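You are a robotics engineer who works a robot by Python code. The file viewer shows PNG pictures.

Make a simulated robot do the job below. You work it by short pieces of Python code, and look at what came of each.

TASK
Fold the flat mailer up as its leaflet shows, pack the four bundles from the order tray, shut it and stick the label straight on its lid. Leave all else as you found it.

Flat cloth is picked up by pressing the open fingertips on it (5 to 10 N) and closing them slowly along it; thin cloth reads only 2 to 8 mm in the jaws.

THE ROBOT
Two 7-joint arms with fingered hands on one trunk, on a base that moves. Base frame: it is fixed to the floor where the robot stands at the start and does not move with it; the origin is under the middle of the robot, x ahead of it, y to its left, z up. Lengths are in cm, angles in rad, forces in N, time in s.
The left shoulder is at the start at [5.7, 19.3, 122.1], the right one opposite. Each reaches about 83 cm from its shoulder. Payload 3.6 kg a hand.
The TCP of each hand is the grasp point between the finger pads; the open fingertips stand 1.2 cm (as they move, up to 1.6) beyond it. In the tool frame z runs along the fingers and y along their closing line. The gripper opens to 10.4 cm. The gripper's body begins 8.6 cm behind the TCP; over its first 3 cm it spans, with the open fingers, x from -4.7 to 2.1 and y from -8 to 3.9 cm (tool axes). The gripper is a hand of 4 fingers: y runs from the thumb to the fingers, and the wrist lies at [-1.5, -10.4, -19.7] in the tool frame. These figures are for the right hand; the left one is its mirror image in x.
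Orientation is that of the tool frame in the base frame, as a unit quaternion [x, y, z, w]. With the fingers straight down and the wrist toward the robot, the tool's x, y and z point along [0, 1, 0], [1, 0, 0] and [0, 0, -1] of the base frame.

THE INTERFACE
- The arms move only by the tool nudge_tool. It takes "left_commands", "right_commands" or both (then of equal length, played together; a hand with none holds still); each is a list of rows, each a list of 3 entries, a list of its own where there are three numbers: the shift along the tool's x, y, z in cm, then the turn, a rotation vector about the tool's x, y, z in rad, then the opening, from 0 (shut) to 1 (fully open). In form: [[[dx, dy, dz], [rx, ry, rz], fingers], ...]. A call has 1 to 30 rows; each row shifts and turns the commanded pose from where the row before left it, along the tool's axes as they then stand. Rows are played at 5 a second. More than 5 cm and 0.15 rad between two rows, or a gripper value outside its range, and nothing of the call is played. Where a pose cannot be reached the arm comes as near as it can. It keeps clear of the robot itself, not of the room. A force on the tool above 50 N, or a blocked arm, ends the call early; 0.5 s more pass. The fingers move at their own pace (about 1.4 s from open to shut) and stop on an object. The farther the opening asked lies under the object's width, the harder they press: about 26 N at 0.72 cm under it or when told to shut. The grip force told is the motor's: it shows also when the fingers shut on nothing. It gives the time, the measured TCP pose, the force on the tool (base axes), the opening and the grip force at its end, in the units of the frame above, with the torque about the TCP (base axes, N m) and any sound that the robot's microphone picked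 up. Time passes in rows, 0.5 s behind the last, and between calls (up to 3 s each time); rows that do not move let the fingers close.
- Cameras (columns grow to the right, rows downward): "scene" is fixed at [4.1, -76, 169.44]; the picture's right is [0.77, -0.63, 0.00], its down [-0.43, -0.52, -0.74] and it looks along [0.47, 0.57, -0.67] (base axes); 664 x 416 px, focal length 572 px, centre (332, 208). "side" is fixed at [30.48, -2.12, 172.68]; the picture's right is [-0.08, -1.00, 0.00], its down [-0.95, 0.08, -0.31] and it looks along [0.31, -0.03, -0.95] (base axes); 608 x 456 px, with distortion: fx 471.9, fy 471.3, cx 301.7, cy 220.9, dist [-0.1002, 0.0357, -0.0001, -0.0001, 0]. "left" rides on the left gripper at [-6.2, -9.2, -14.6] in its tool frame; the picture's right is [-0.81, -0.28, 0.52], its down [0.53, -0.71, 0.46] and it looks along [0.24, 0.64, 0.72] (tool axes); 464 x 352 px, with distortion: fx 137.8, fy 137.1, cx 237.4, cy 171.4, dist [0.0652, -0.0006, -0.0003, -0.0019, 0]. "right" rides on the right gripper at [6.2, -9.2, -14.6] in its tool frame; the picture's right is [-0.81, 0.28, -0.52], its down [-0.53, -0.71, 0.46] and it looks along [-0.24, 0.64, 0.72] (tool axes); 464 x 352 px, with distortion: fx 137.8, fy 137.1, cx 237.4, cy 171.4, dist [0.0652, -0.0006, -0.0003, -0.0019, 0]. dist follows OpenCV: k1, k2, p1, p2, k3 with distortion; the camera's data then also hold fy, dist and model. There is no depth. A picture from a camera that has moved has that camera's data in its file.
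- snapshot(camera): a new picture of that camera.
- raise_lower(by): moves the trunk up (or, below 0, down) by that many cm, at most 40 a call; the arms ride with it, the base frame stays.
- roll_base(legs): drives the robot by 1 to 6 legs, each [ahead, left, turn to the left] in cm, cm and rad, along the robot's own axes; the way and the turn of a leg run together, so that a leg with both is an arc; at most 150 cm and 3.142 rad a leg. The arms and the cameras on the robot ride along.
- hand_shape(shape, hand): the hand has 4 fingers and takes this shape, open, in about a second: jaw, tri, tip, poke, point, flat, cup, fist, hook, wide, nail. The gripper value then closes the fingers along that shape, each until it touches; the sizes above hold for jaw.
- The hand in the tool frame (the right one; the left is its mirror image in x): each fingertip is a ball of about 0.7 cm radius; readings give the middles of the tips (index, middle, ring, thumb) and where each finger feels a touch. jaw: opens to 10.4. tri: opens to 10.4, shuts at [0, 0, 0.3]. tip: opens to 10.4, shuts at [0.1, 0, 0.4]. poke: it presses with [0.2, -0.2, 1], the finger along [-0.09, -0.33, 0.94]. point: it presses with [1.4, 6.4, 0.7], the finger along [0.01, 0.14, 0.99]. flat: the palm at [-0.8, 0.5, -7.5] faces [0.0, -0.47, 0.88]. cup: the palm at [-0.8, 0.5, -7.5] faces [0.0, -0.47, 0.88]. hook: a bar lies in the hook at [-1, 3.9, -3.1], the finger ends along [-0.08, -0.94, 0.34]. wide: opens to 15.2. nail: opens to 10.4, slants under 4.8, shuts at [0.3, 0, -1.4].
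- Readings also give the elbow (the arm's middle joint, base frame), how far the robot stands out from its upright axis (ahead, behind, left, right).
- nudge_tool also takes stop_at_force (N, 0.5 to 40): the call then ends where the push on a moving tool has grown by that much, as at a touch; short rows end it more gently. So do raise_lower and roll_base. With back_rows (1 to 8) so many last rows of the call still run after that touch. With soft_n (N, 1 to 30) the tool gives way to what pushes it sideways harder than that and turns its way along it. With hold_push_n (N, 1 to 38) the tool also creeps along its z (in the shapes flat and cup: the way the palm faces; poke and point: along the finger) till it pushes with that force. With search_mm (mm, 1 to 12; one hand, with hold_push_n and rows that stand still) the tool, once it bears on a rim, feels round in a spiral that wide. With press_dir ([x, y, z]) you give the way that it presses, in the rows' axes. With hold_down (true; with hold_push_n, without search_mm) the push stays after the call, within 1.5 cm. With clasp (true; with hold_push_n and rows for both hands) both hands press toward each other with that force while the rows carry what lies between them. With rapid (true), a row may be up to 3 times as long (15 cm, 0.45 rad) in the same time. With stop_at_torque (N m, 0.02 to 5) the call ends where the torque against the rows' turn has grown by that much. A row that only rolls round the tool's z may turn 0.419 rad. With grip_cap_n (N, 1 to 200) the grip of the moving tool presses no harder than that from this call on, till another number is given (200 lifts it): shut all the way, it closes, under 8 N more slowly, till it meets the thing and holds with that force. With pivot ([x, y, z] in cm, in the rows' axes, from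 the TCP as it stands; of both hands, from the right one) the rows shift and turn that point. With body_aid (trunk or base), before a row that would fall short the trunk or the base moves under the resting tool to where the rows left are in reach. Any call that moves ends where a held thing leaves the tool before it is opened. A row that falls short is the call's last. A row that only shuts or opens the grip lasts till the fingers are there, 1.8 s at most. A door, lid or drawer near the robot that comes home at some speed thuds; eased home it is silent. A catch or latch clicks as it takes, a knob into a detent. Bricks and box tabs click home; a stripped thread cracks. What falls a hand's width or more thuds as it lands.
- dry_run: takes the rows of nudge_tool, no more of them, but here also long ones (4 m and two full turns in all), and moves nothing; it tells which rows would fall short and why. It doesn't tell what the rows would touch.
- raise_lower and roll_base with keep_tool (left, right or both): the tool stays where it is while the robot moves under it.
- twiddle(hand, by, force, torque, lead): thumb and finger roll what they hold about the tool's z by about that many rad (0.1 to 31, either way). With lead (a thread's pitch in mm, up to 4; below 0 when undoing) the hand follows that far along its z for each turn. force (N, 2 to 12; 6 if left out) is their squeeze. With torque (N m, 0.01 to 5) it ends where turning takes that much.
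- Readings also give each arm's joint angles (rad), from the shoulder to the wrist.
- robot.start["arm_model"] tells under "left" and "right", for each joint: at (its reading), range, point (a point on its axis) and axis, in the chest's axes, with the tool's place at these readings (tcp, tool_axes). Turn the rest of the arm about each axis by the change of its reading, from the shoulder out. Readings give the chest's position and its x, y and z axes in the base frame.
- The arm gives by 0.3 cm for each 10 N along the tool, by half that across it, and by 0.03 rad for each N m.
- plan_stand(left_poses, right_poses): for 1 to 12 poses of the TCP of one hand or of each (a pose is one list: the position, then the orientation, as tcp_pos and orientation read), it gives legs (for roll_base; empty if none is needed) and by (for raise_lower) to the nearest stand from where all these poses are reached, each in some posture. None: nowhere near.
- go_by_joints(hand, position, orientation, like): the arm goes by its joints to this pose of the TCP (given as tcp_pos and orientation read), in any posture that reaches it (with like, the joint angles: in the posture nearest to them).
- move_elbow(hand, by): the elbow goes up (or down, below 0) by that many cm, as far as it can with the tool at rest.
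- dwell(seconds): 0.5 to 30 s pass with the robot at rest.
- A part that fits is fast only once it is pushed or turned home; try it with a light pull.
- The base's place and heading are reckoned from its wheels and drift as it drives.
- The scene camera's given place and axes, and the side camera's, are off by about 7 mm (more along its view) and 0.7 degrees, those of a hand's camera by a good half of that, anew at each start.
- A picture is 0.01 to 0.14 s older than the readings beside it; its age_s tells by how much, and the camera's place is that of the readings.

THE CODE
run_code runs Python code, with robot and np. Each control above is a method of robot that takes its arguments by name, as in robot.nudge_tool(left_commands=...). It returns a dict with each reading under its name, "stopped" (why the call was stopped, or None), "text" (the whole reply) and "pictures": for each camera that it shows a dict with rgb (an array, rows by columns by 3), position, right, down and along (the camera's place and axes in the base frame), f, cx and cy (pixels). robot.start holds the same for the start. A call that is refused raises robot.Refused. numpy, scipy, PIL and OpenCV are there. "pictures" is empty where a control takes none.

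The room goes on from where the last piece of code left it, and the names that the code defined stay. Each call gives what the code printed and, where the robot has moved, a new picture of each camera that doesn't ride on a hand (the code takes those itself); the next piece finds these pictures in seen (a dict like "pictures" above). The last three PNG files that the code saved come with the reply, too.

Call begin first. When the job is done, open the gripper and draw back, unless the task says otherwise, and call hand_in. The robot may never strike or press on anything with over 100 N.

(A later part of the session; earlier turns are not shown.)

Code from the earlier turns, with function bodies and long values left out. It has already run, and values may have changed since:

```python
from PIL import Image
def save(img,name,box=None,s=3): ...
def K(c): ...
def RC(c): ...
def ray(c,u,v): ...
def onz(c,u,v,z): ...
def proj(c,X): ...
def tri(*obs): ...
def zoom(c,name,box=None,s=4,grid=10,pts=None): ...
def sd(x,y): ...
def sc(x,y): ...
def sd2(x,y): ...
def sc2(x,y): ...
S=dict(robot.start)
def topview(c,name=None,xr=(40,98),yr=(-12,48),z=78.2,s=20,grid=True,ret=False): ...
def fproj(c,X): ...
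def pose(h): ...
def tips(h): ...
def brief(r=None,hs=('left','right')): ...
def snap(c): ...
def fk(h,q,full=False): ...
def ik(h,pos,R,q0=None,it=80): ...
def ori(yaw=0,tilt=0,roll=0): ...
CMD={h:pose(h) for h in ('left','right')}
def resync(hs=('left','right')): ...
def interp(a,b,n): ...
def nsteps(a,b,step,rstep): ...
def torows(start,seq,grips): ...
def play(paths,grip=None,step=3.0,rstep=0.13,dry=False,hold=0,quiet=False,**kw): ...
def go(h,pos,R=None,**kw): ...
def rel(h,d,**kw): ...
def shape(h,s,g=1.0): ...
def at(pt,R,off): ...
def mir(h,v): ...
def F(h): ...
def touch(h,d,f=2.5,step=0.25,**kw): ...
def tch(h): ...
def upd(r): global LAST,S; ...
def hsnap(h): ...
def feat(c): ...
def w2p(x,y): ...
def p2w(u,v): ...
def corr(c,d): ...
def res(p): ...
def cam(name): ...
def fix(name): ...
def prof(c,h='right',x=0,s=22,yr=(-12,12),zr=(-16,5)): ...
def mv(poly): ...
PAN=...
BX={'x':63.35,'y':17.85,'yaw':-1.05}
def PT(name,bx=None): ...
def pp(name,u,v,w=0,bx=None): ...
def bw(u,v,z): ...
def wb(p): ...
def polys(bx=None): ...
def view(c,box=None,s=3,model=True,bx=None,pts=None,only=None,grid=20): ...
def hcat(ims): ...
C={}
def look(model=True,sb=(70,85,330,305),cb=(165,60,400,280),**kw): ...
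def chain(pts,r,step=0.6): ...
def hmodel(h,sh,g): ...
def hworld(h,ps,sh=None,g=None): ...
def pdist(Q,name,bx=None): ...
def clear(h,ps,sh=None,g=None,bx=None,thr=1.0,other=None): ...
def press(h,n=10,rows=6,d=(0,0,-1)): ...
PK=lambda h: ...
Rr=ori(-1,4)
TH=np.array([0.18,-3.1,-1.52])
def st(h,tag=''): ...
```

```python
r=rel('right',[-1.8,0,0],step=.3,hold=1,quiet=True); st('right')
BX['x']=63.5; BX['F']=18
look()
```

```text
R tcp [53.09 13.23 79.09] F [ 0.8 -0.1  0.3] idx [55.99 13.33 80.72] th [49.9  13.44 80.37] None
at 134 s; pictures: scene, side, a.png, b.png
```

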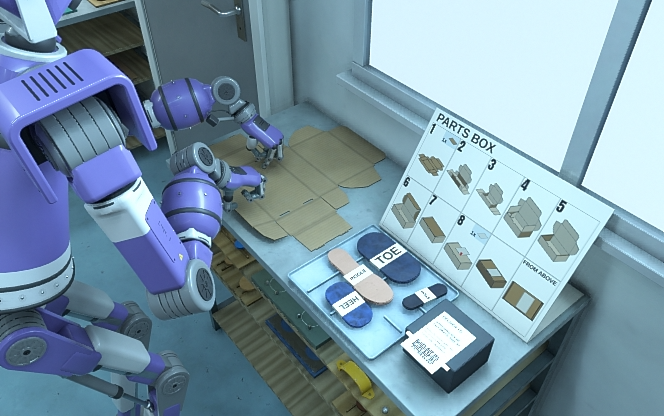

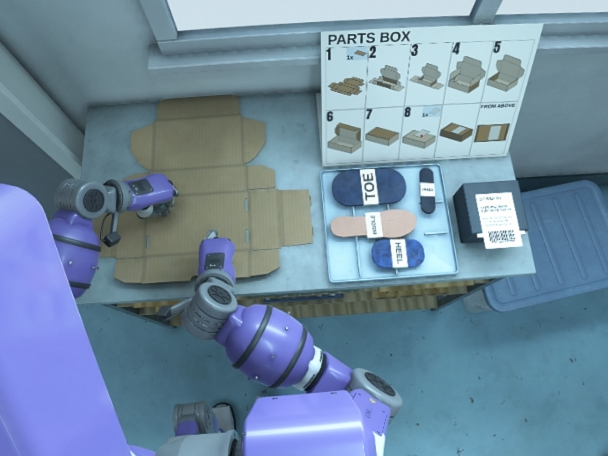

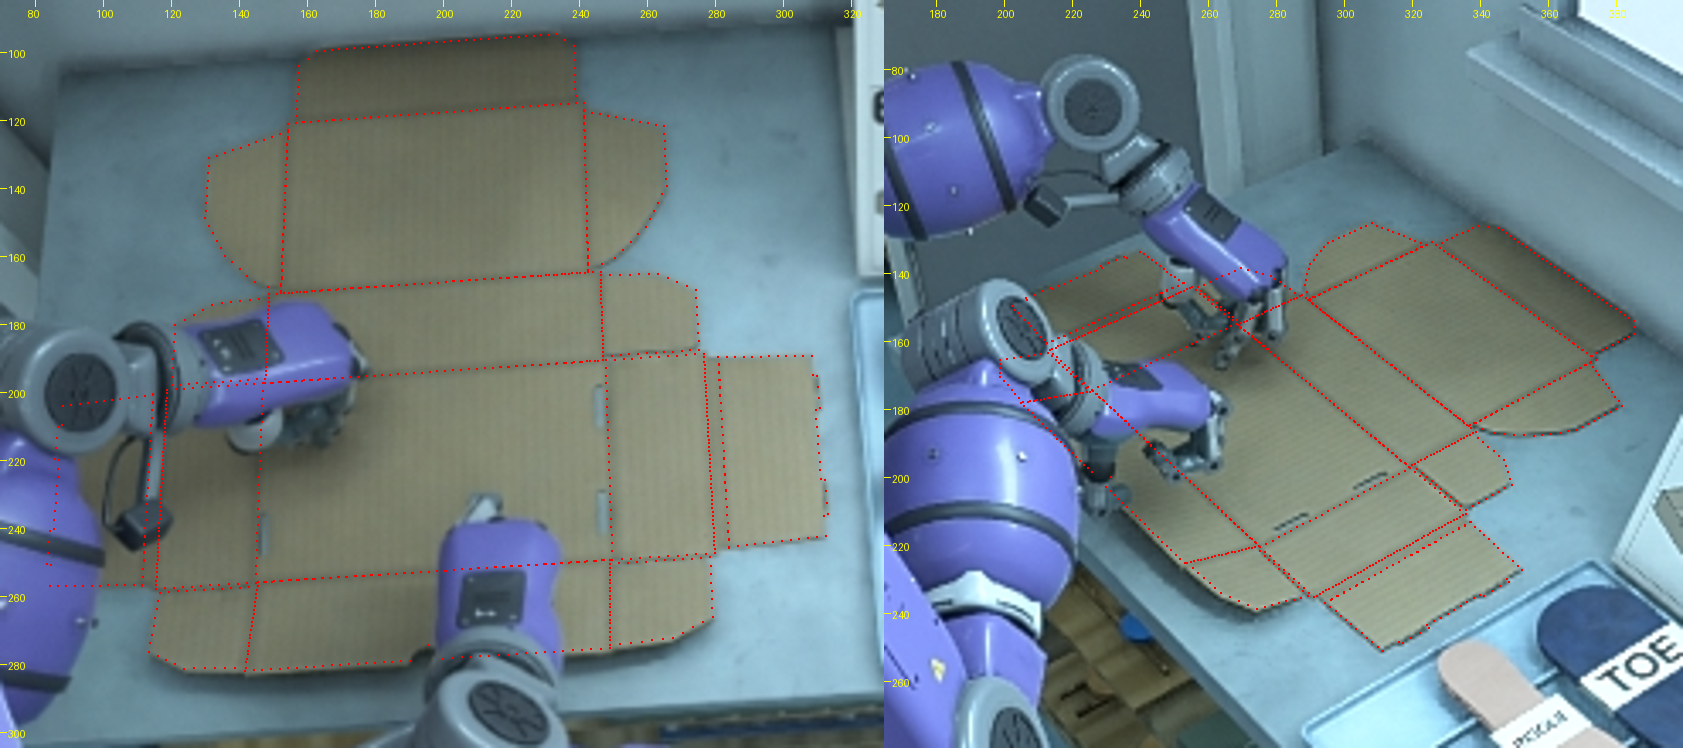

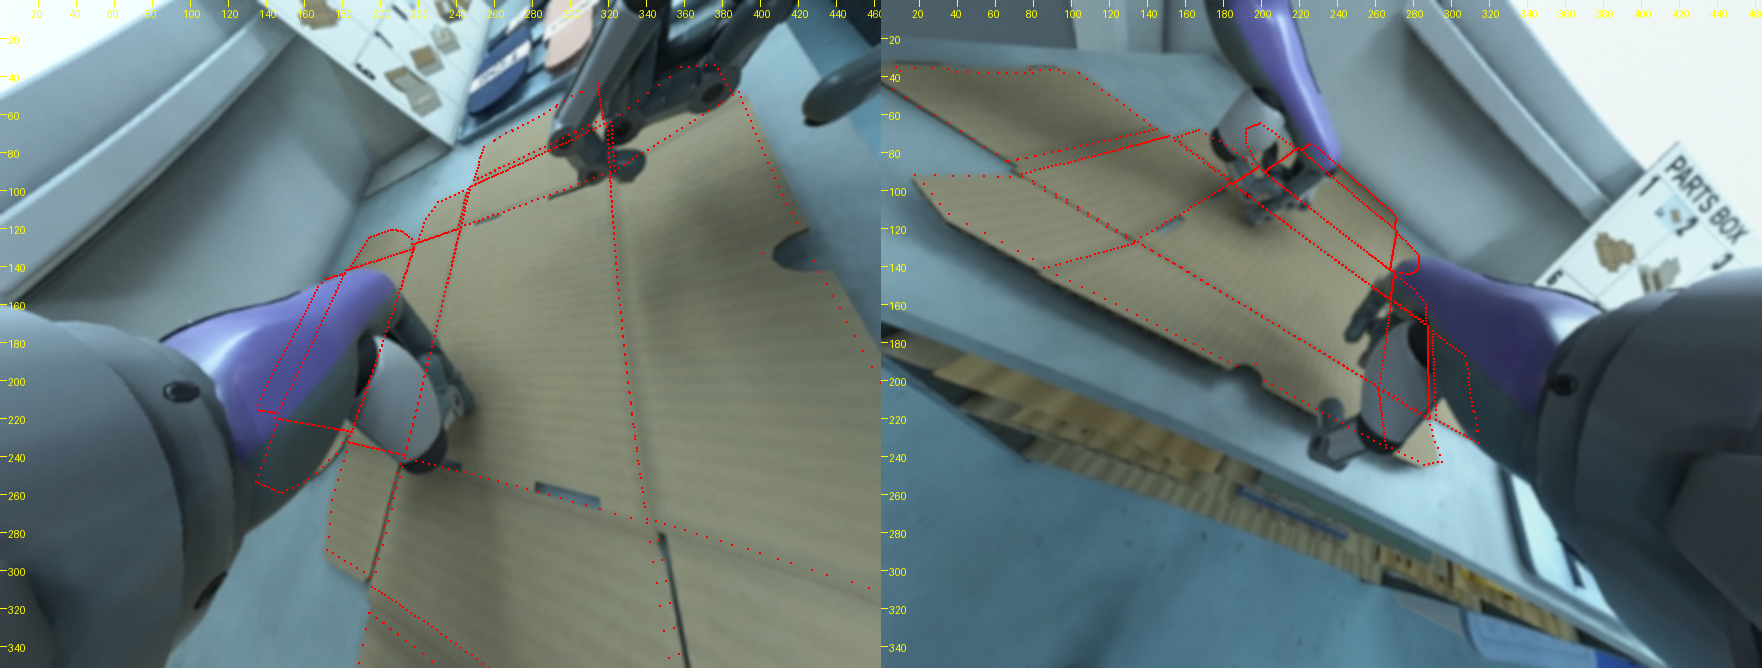

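```python
BX['x']=63.42; BX['F']=14.5
rel('left',[0,0,4],quiet=True); shape('left','jaw')
Rl=ori(-85,0); pl=(bw(-2.0,6,1.9),Rl)
print(clear('left',pl,'jaw',0,bx=dict(BX,F=112)))
r=play({'left':[(pl[0]+[0,0,3],Rl)]},grip=0,quiet=True,grip_cap_n=10); go('left',*pl,quiet=True)
r=press('left',16,10); st('left'); print(S['left_fingertips'])
def arc(name,o_uv,rho,ang,off=-0.95,bx=None):
    """point at distance rho from the hinge of panel name, b along it, at angle ang"""
    b=dict(BX if bx is None else bx); b[name]=ang; _,hp,o,_=PAN[name]
    uv=np.array(hp,float)+np.array(o)*rho+np.array([abs(o[1]),abs(o[0])])*o_uv
    return pp(name,uv[0],uv[1],off,b)
r=play({'right':[at(bw(-14.2,-4.5,4),Rr,TH),at(bw(-14.2,-4.5,1.0),Rr,TH)]},quiet=True,step=1); st('right')
r=play({'right':[at(bw(-12.3,-4.5,1.0),Rr,TH)]},quiet=True,step=.3); st('right')
for a in (30,45,60): print(a,clear('right',at(arc('F',-4.5,5.2,a),Rr,TH),bx=dict(BX,F=a),other=1))
for a in (90,110): print(a,clear('right',at(arc('F',-4.5,5.2,a),Rr,TH),bx=dict(BX,F=a),other=1))
look()
```

```text
{'base-mid': 0.5, 'base-thumb': 0.7, 'base-index': 0.5, 'F-thumb': 0.6, 'F-index': 0.8, 'table-mid': 0.8, 'table-index': 0.8}
 L tcp [61.5  24.26 77.52] F [-1.5  4.5 11.1] idx [60.92 24.14 77.28] th [61.58 25.   77.21] [None, None, None, [61.27, 25.01, 76.65]]
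[[-0.59, 0.07, 0.24], [1.04, -0.01, 0.3], [2.64, 0.44, 0.02], [0.14, -0.73, 0.32]]
 R tcp [52.43 13.46 75.78] F [0.5 1.2 1.7] idx [55.31 13.58 77.44] th [49.22 13.67 77.03] [[54.98, 13.91, 76.72], None, None, None]
 R tcp [54.46 13.33 75.63] F [-0.6 -0.3  0.3] idx [57.4  13.39 77.31] th [51.13 13.44 76.86] [None, None, None, [51.24, 13.41, 77.38]]
30 {'F-thumb': 0.1, 'HH index/index': 5.3}
45 {'F-thumb': 0.1, 'HH index/index': 5.0}
60 {'F-thumb': 0.1, 'HH index/index': 4.9}
90 {'F-thumb': 0.1, 'HH index/palm': 5.0}
110 {'F-thumb': 0.1, 'HH thumb/index': 5.2}
at 144 s; pictures: scene, side, a.png, b.png
```

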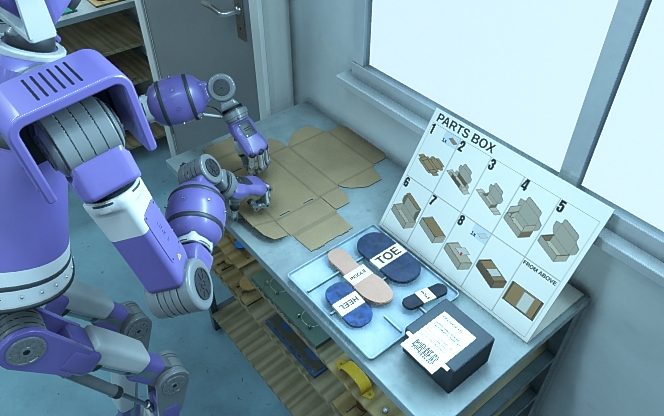

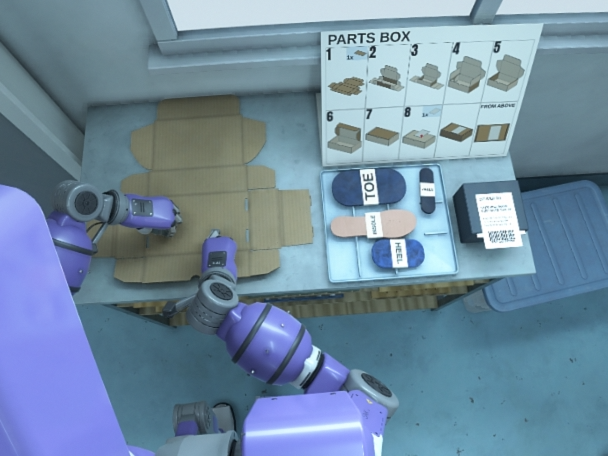

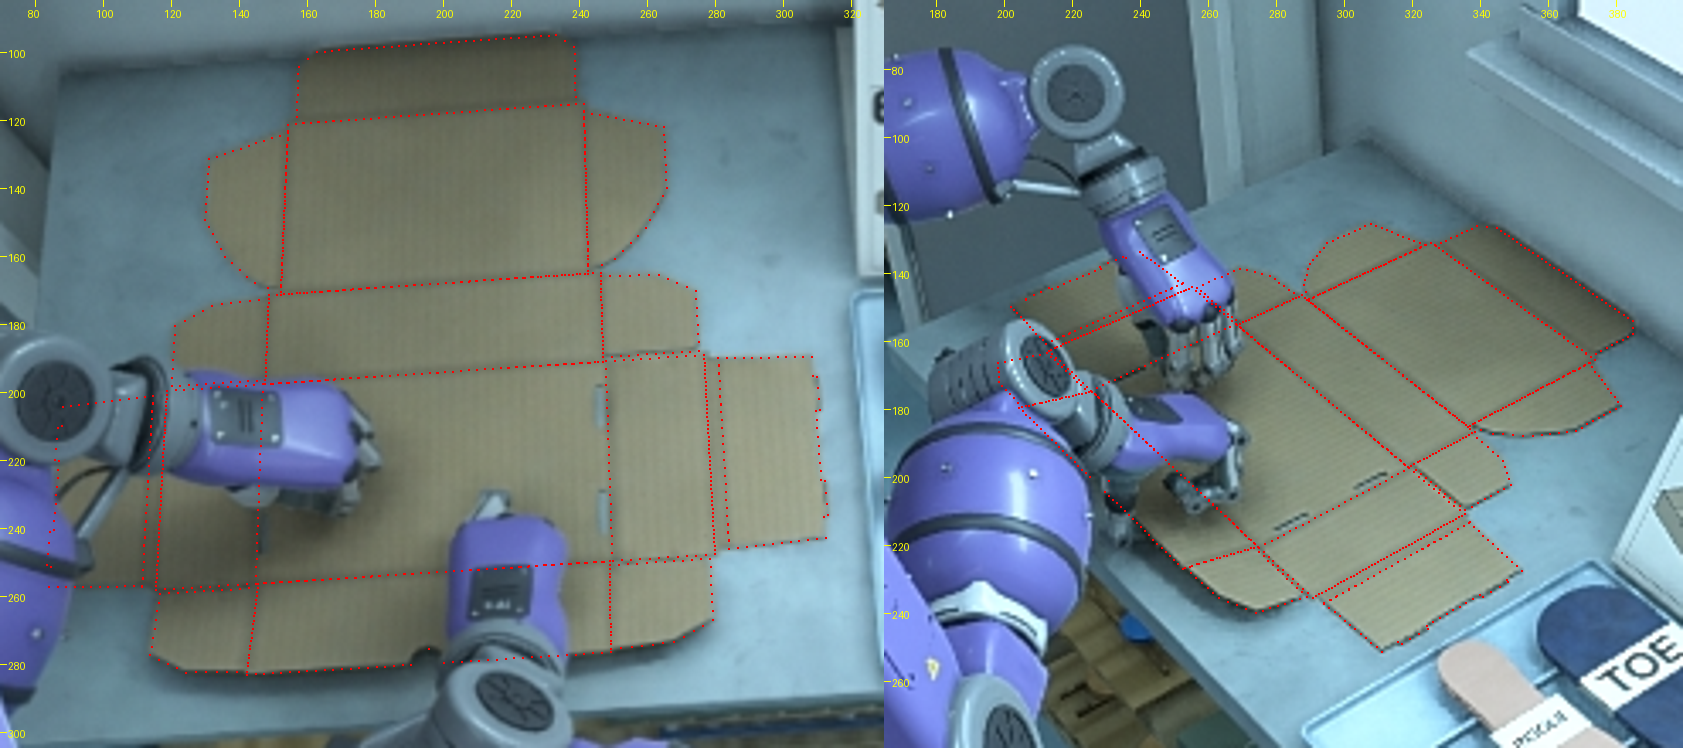

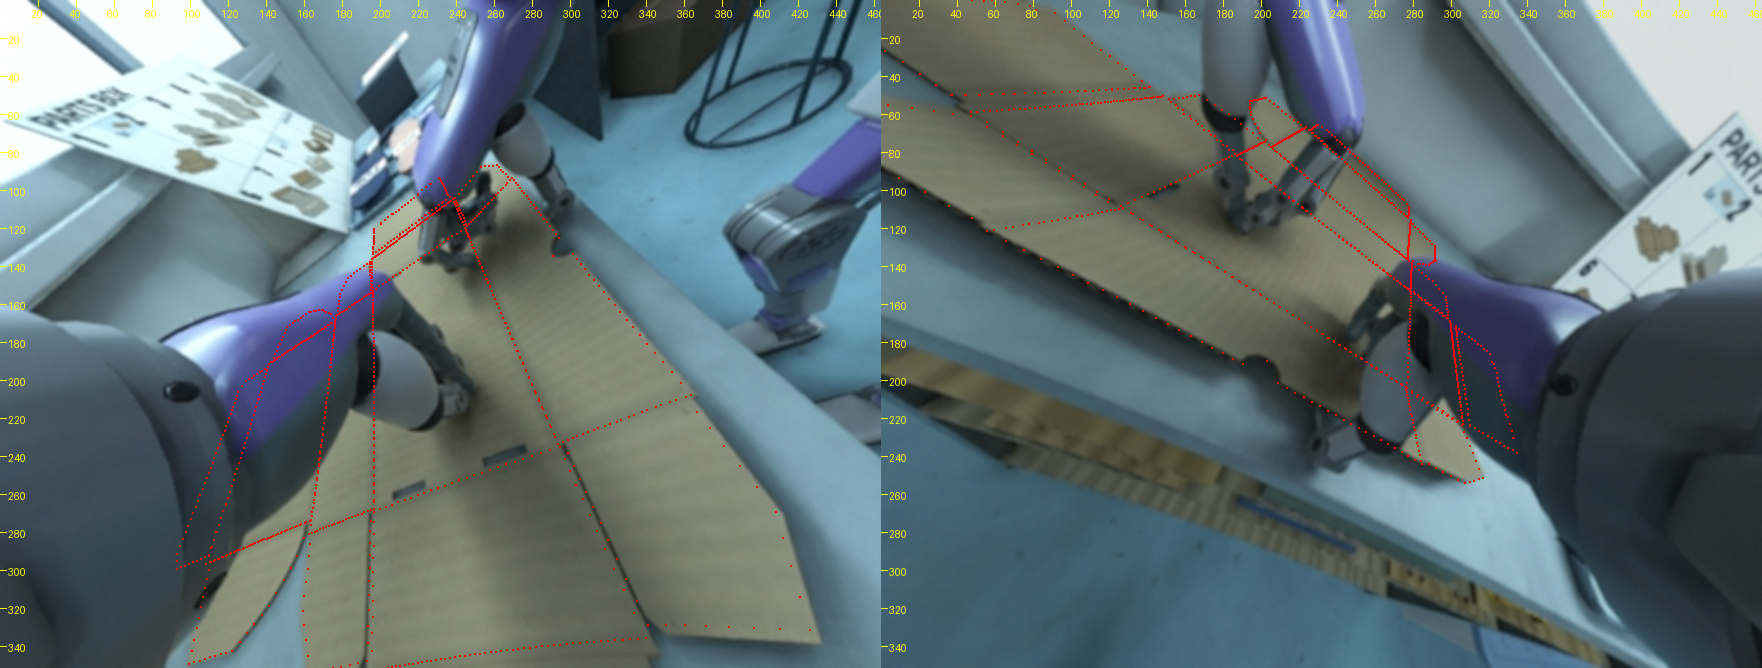

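```python
for a in (25,35,45,55,65,75,85,95,105):
    r=play({'right':[at(arc('F',-4.5,5.2,a-5),Rr,TH),at(arc('F',-4.5,5.2,a),Rr,TH)]},quiet=True,step=.3); st('right',a)
    print('    L',pose('left')[0],F('left'))
    if np.linalg.norm(F('right'))>14 or r.get('bad'): break
BX['F']=a
look()
```

```text
25 R tcp [54.93 13.33 76.02] F [-0.5  0.4 -1.9] idx [57.87 13.39 77.7 ] th [51.78 13.39 77.28] [None, None, None, [51.87, 13.43, 77.91]]
    L [61.52 24.25 77.52] [-2.3  3.9 16.4]
35 R tcp [55.33 13.2  76.86] F [-2.1  0.5 -3.9] idx [58.26 13.26 78.55] th [51.96 13.35 77.94] [None, None, None, [52.25, 13.41, 78.54]]
    L [61.52 24.25 77.52] [-2.1  5.1 16.1]
45 R tcp [55.62 13.23 77.78] F [-2.7 -0.1 -5.1] idx [58.55 13.29 79.48] th [52.4  13.38 78.91] [None, None, None, [52.69, 13.41, 79.34]]
    L [61.52 24.25 77.52] [-1.9  5.4 16.6]
55 R tcp [56.19 13.31 78.29] F [-2.9  0.1 -5.7] idx [59.12 13.38 79.99] th [52.97 13.46 79.42] [None, None, None, [53.4, 13.45, 79.84]]
    L [61.52 24.25 77.53] [-2.4  4.3 15.5]
65 R tcp [56.89 13.25 78.79] F [-3.  -0.8 -4.1] idx [59.82 13.31 80.49] th [53.64 13.27 80.06] [None, None, None, [54.12, 13.3, 80.37]]
    L [61.52 24.25 77.53] [-1.6  4.4 16.3]
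75 R tcp [57.7  13.36 79.49] F [-4.8 -1.1 -4.4] idx [60.63 13.42 81.19] th [54.49 13.47 80.71] [None, None, None, [55.02, 13.56, 80.9]]
    L [61.52 24.25 77.52] [-1.5  4.7 15.7]
85 R tcp [58.54 13.27 79.73] F [-4.4 -0.4 -3.3] idx [61.47 13.33 81.43] th [55.25 13.45 80.89] [None, None, None, [55.83, 13.38, 80.98]]
    L [61.52 24.25 77.52] [-1.3  5.  15.5]
95 R tcp [59.47 13.3  79.94] F [-5.6  0.  -1.4] idx [62.4  13.36 81.63] th [56.18 13.5  81.23] [None, None, None, [56.7, 13.23, 80.59]]
    L [61.51 24.25 77.52] [-2.1  3.9 16.2]
105 R tcp [60.2  13.24 80.08] F [-5.2 -0.3 -0.9] idx [63.14 13.3  81.77] th [56.91 13.44 81.37] [None, None, None, [57.62, 13.07, 80.49]]
    L [61.51 24.25 77.52] [-2.2  4.2 15.3]
at 155 s; pictures: scene, side, a.png, b.png
```

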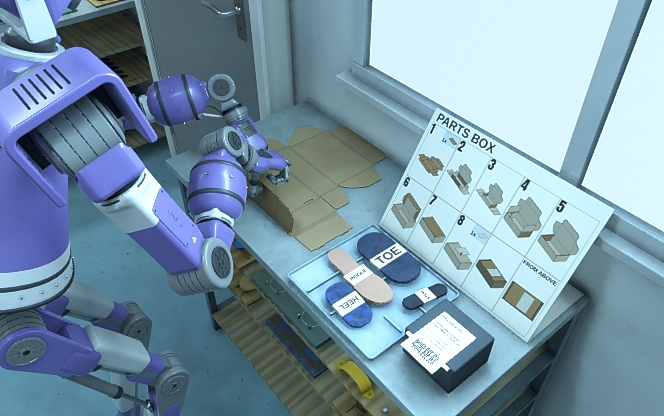

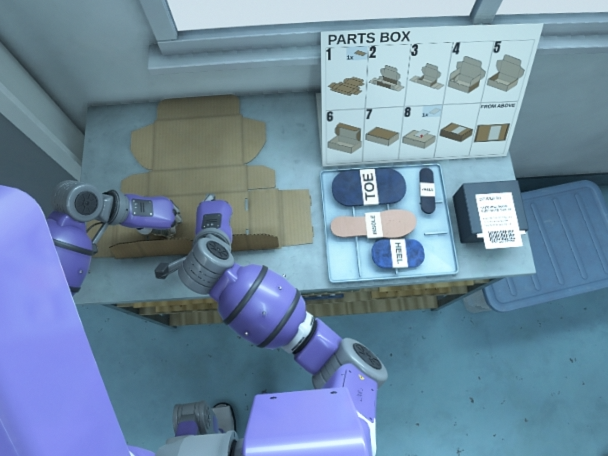

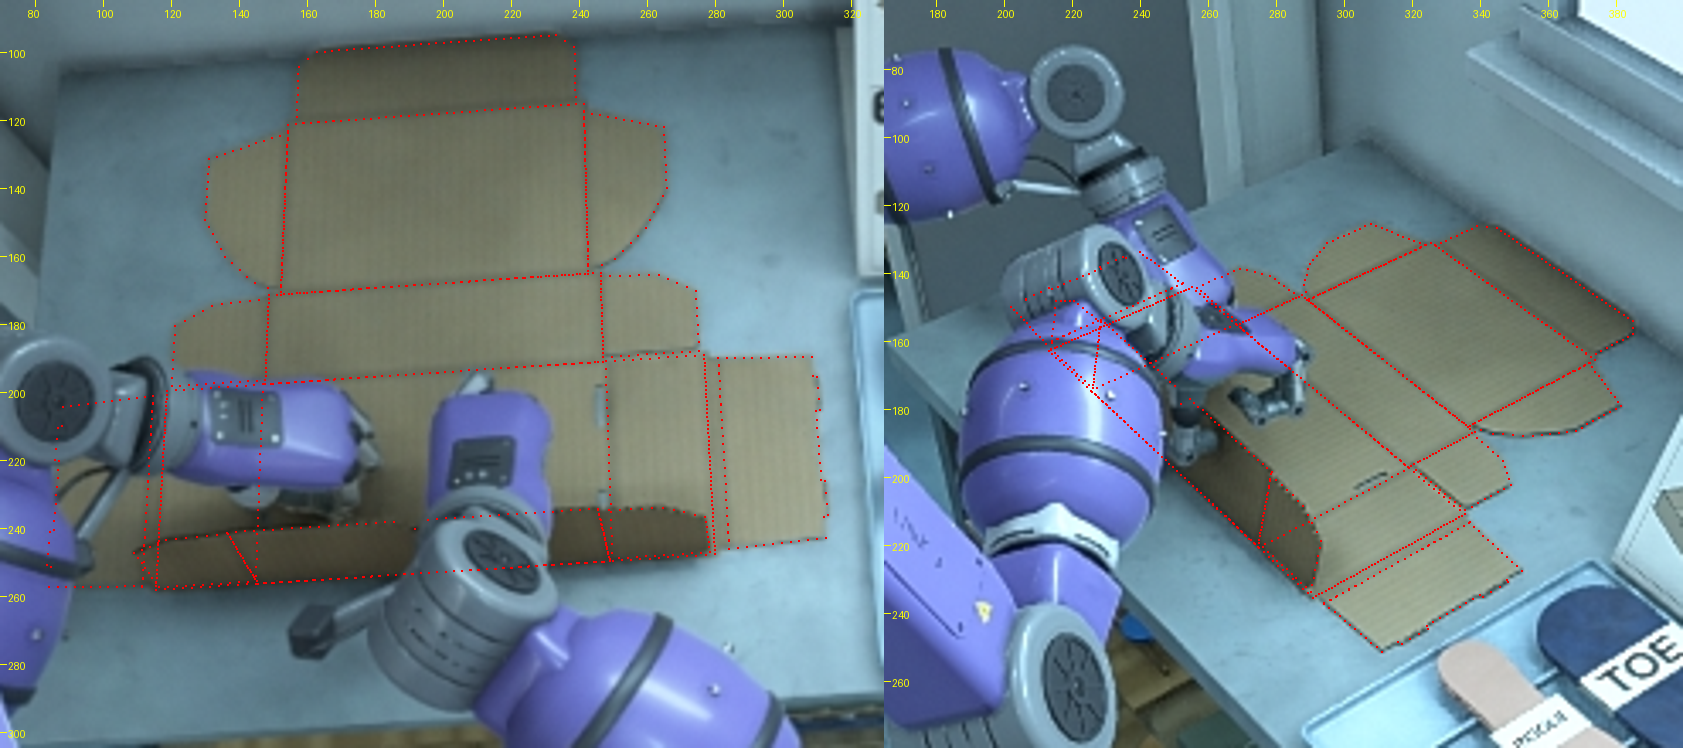

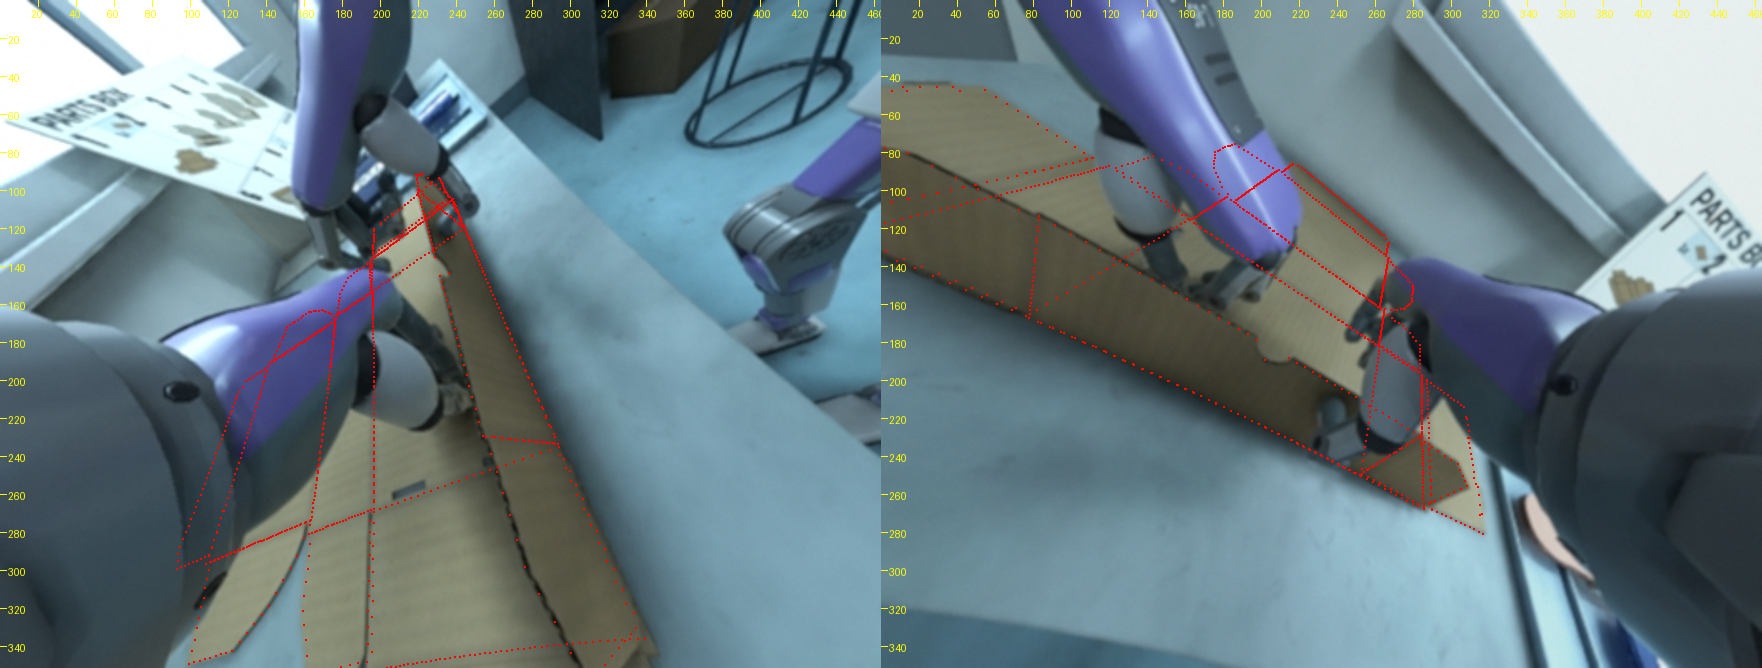

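```python
r=play({'right':[at(arc('F',-4.5,5.2,109),Rr,TH)]},quiet=True,step=.3,hold=2); st('right')
r=play({'right':[at(arc('F',-4.5,5.2,a),Rr,TH) for a in (100,90,80,72)]},quiet=True,step=.5,hold=2); st('right')
BX['F']=90
look()
```

```text
R tcp [60.72 13.32 79.99] F [-4.8  1.3  1.1] idx [63.66 13.37 81.68] th [57.43 13.52 81.28] [None, None, None, [58.05, 13.13, 80.35]]
 R tcp [57.52 13.34 79.32] F [-0.8  0.   0.8] idx [60.46 13.39 80.99] th [54.29 13.48 80.47] None
at 158 s; pictures: scene, side, a.png, b.png
```

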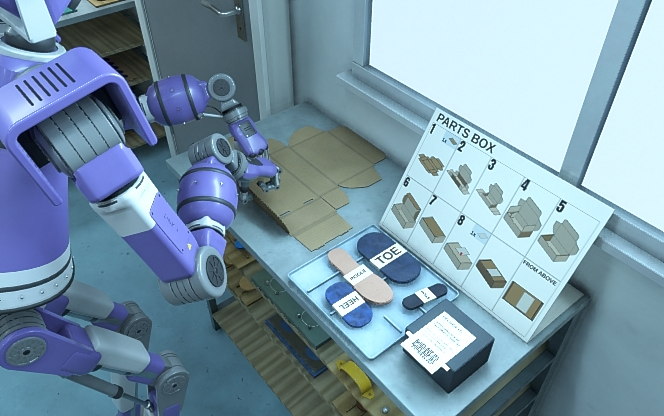

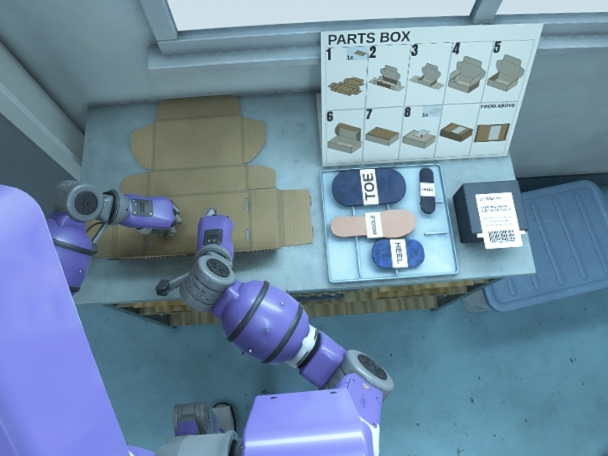

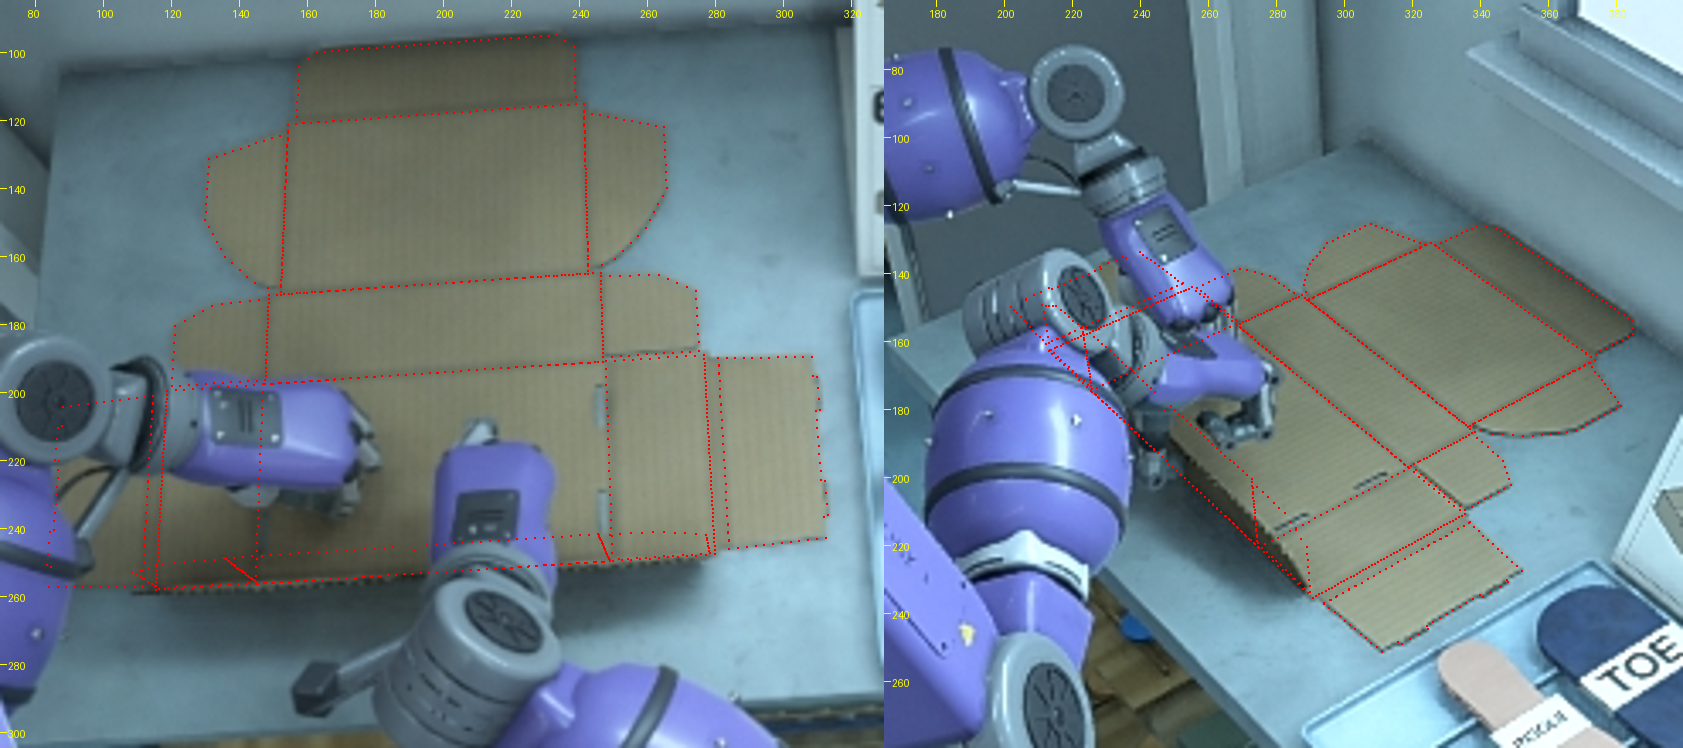

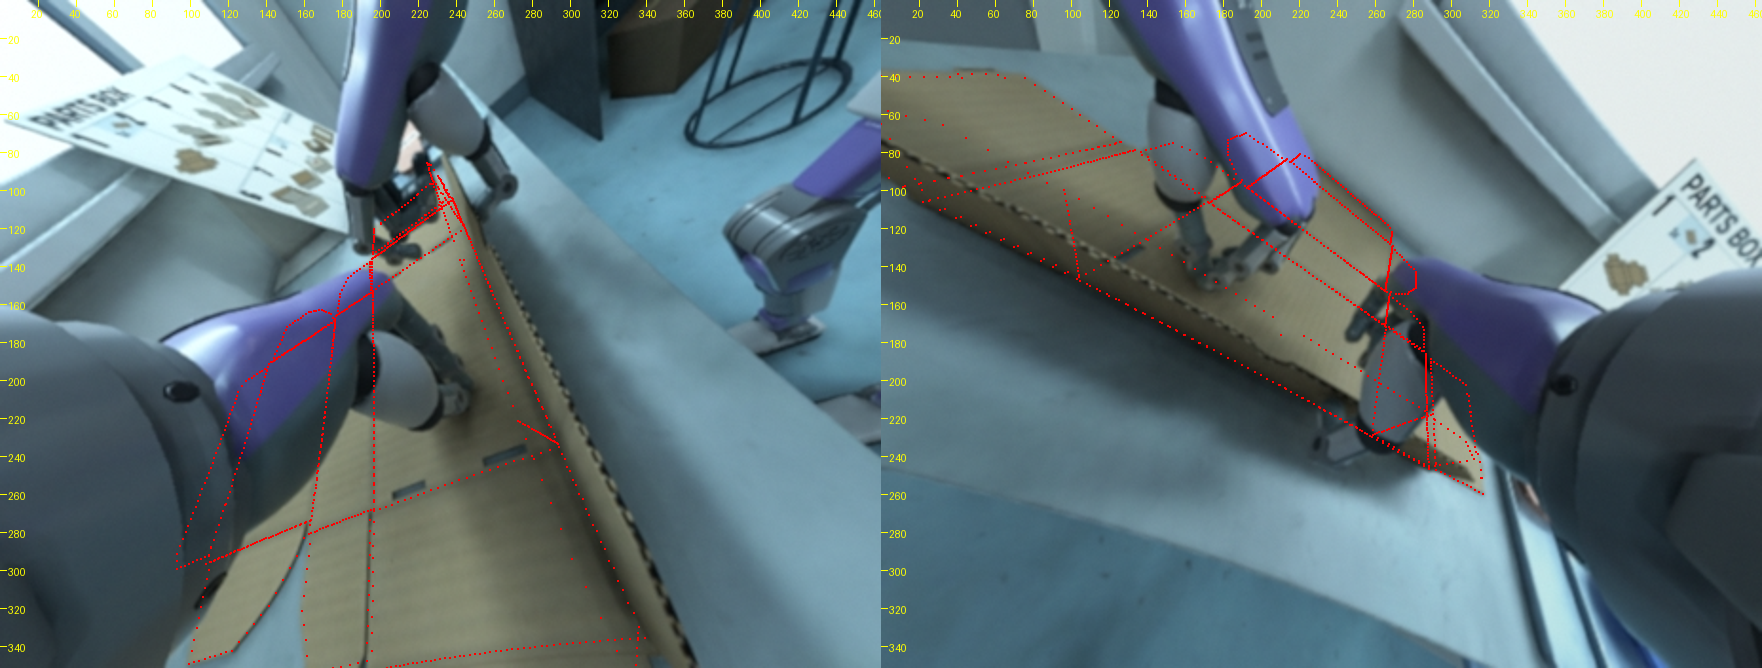

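```python
r=play({'right':[at(arc('F',-4.5,5.2,a),Rr,TH) for a in (60,52)]},quiet=True,step=.5,hold=2); st('right')
def solve(name,cn,uv,edge=None,rng=(-30,200),par=None):
    """angle of hinge par (default name) at which the outline edge of panel name passes through the pixel"""
    c=C[cn] if isinstance(cn,str) else cn; par=par or name; poly=PAN[name][3]
    E=np.linspace(edge[0],edge[1],60) if edge is not None else None
    best=[]
    for a in np.arange(rng[0],rng[1],0.5):
        T=PT(name,dict(BX,**{par:a})); X=np.c_[E,np.zeros(len(E)),np.ones(len(E))]@T.T
        q=fproj(c,X[:,:3]); A=q[:-1];B=q[1:]; t=np.clip(((uv-A)*(B-A)).sum(1)/(((B-A)**2).sum(1)+1e-9),0,1)
        best.append((np.linalg.norm(A+(B-A)*t[:,None]-uv,axis=1).min(),a))
    d=np.array(best); loc=[(round(d[i,1],1),round(d[i,0],1)) for i in range(1,len(d)-1) if d[i,0]<=d[i-1,0] and d[i,0]<d[i+1,0] and d[i,0]<4]
    return [(float(a),float(b)) for a,b in loc]
BX['F']=70
look()
```

```text
R tcp [56.06 13.24 78.36] F [0.  0.7 0.4] idx [59.   13.29 80.03] th [52.83 13.38 79.51] None
at 159 s; pictures: scene, side, a.png, b.png
```

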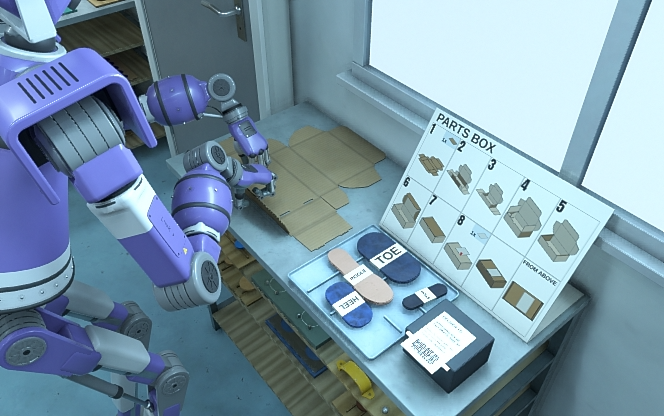

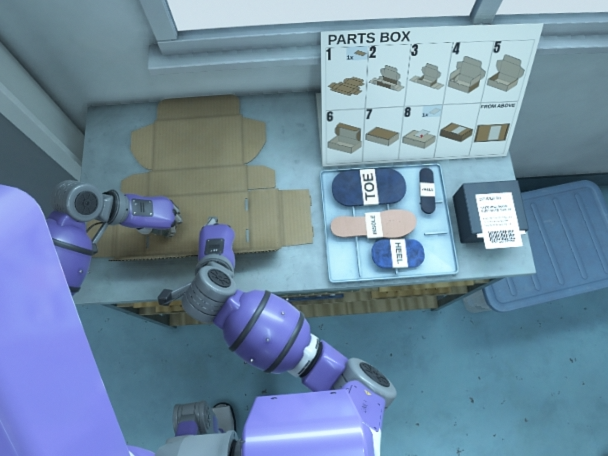

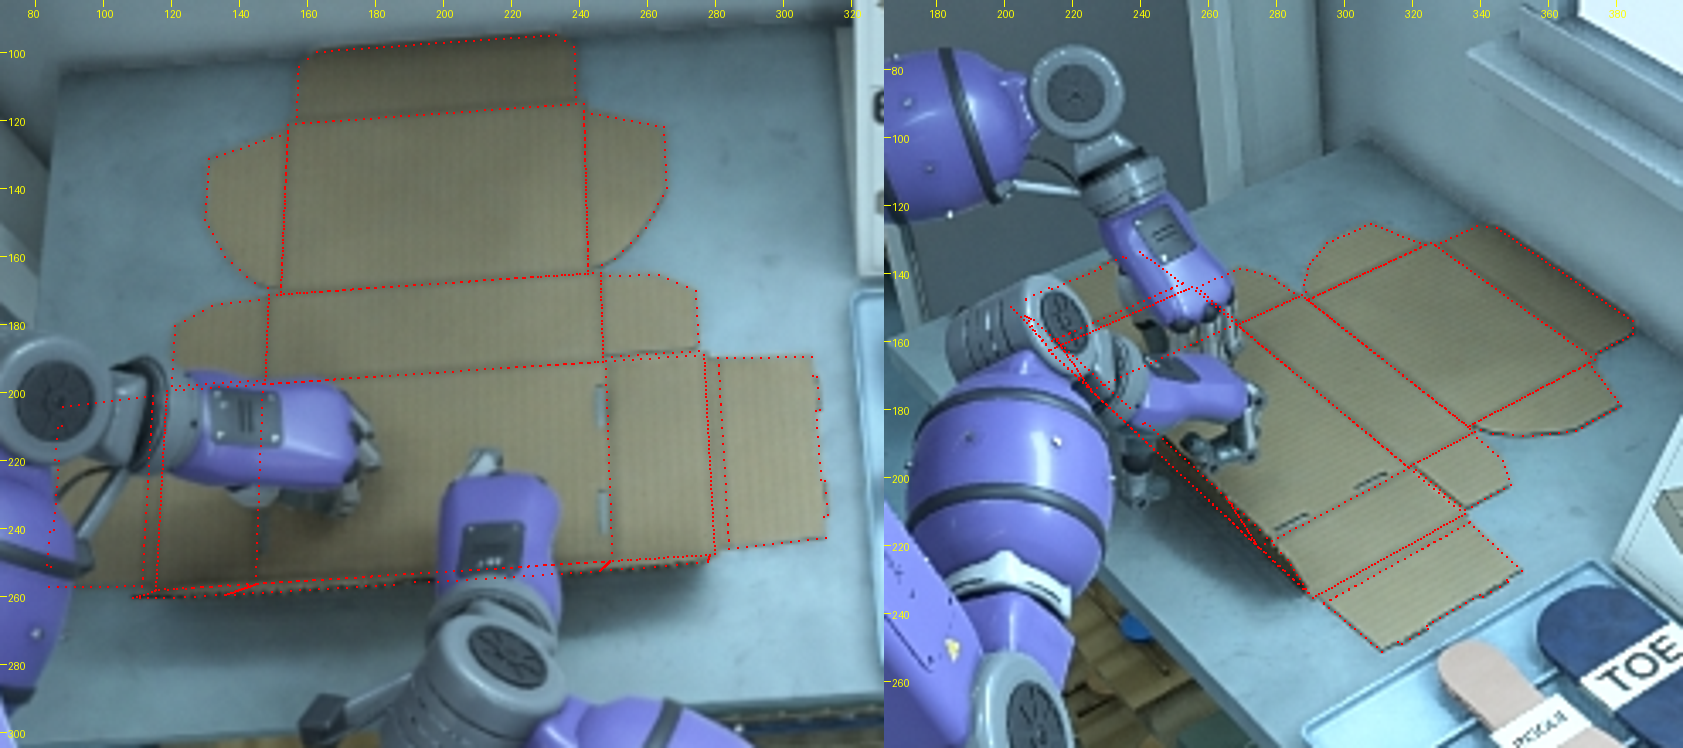

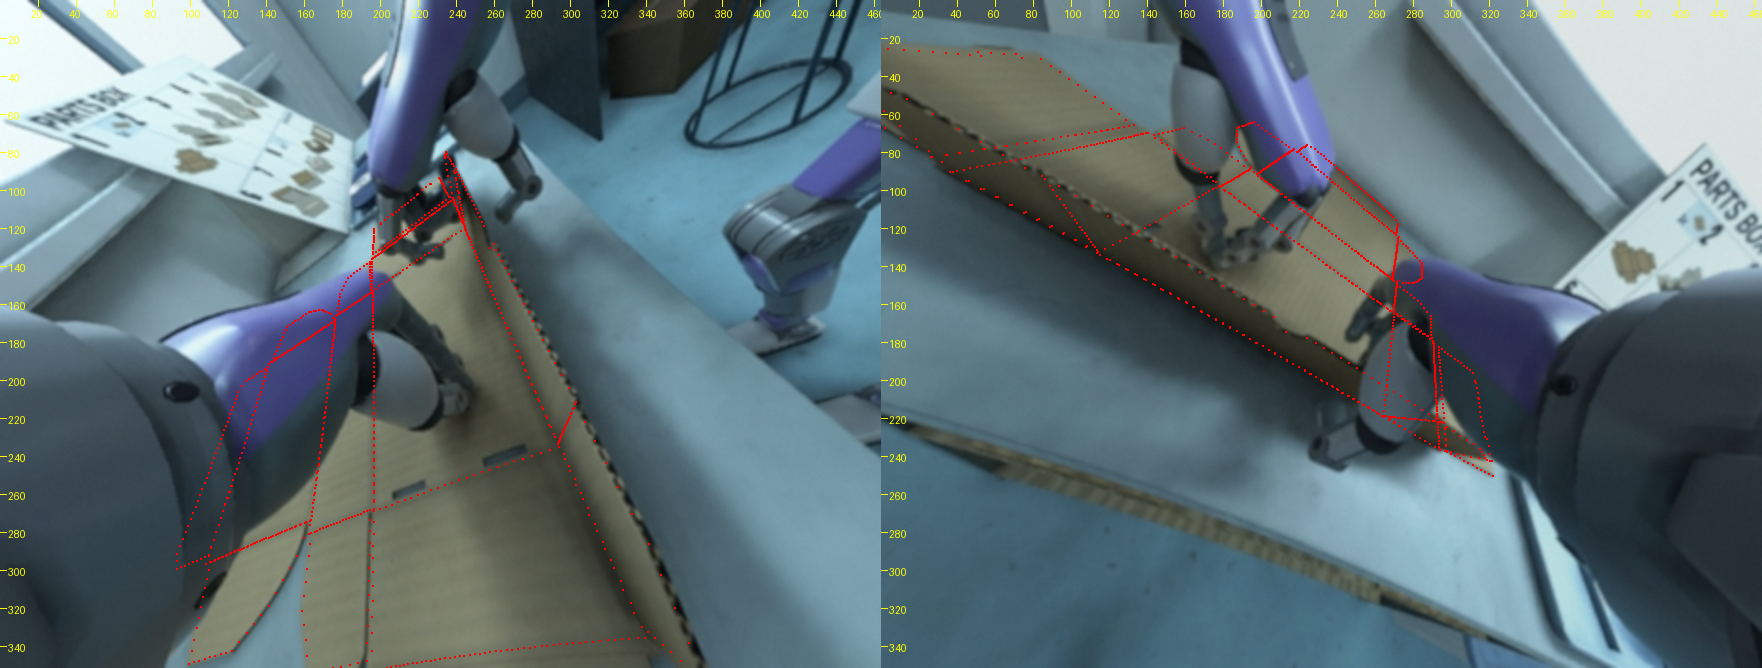

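```python
rel('left',[0,0,1.5],quiet=True); go('left',bw(2.6,6,3),quiet=True); go('left',bw(2.6,6,1.7),quiet=True); press('left',14,8); st('left')
print(clear('left',CMD['left'],bx=dict(BX,F=138)),clear('right',at(arc('F',-4.5,5.2,138),Rr,TH),bx=dict(BX,F=138),other=1))
r=play({'right':[at(arc('F',-4.5,5.2,a),Rr,TH) for a in range(60,111,10)]},quiet=True,step=.5); st('right')
for a in (120,130):
    r=play({'right':[at(arc('F',-4.5,5.2,a-5),Rr,TH),at(arc('F',-4.5,5.2,a),Rr,TH)]},quiet=True,step=.3,hold=2); st('right',a)
BX['F']=130; c1=view(cam('left'),None,1.9)
for i in range(3): upd(robot.dwell(seconds=2)); print(F('right'))
r=play({'right':[at(arc('F',-4.5,5.2,a),Rr,TH) for a in (120,110,100,90,80,70)]},quiet=True,step=.5,hold=2); st('right')
BX['F']=88
look(); Image.fromarray(c1).save('c.png')
```

```text
L tcp [66.3  23.79 77.43] F [-1.7  2.6 13.9] idx [65.66 23.53 77.04] th [66.2  24.27 77.27] [None, None, None, [66.02, 24.35, 76.66]]
{'base-mid': 0.1, 'base-thumb': 0.2, 'base-index': 0.1, 'B-mid': 0.8, 'table-mid': 0.4, 'table-thumb': 0.5, 'table-index': 0.4} {'F-thumb': 0.1, 'HH index/palm': 4.5}
 R tcp [60.75 13.17 80.01] F [-3.3  1.  -0.5] idx [63.69 13.23 81.69] th [57.47 13.3  81.23] [None, None, None, [58.03, 13.01, 80.41]]
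120 R tcp [61.68 13.16 79.8 ] F [-4.9  0.   0.8] idx [64.62 13.22 81.48] th [58.4  13.29 81.01] [None, None, None, [58.94, 12.99, 80.17]]
130 R tcp [62.52 13.14 79.43] F [-4.8 -0.3  1.2] idx [65.47 13.2  81.1 ] th [59.29 13.28 80.68] [None, None, None, [59.83, 12.89, 79.85]]
[-4.6  0.2  2.5]
[-3.4 -0.9  2.1]
[-3.3  0.5  2.2]
 R tcp [57.44 13.12 79.48] F [0.3 0.  1.1] idx [60.38 13.18 81.16] th [54.23 13.25 80.79] [None, [56.78, 12.14, 82.46], None, None]
at 179 s; pictures: scene, side, a.png, b.png, c.png
```

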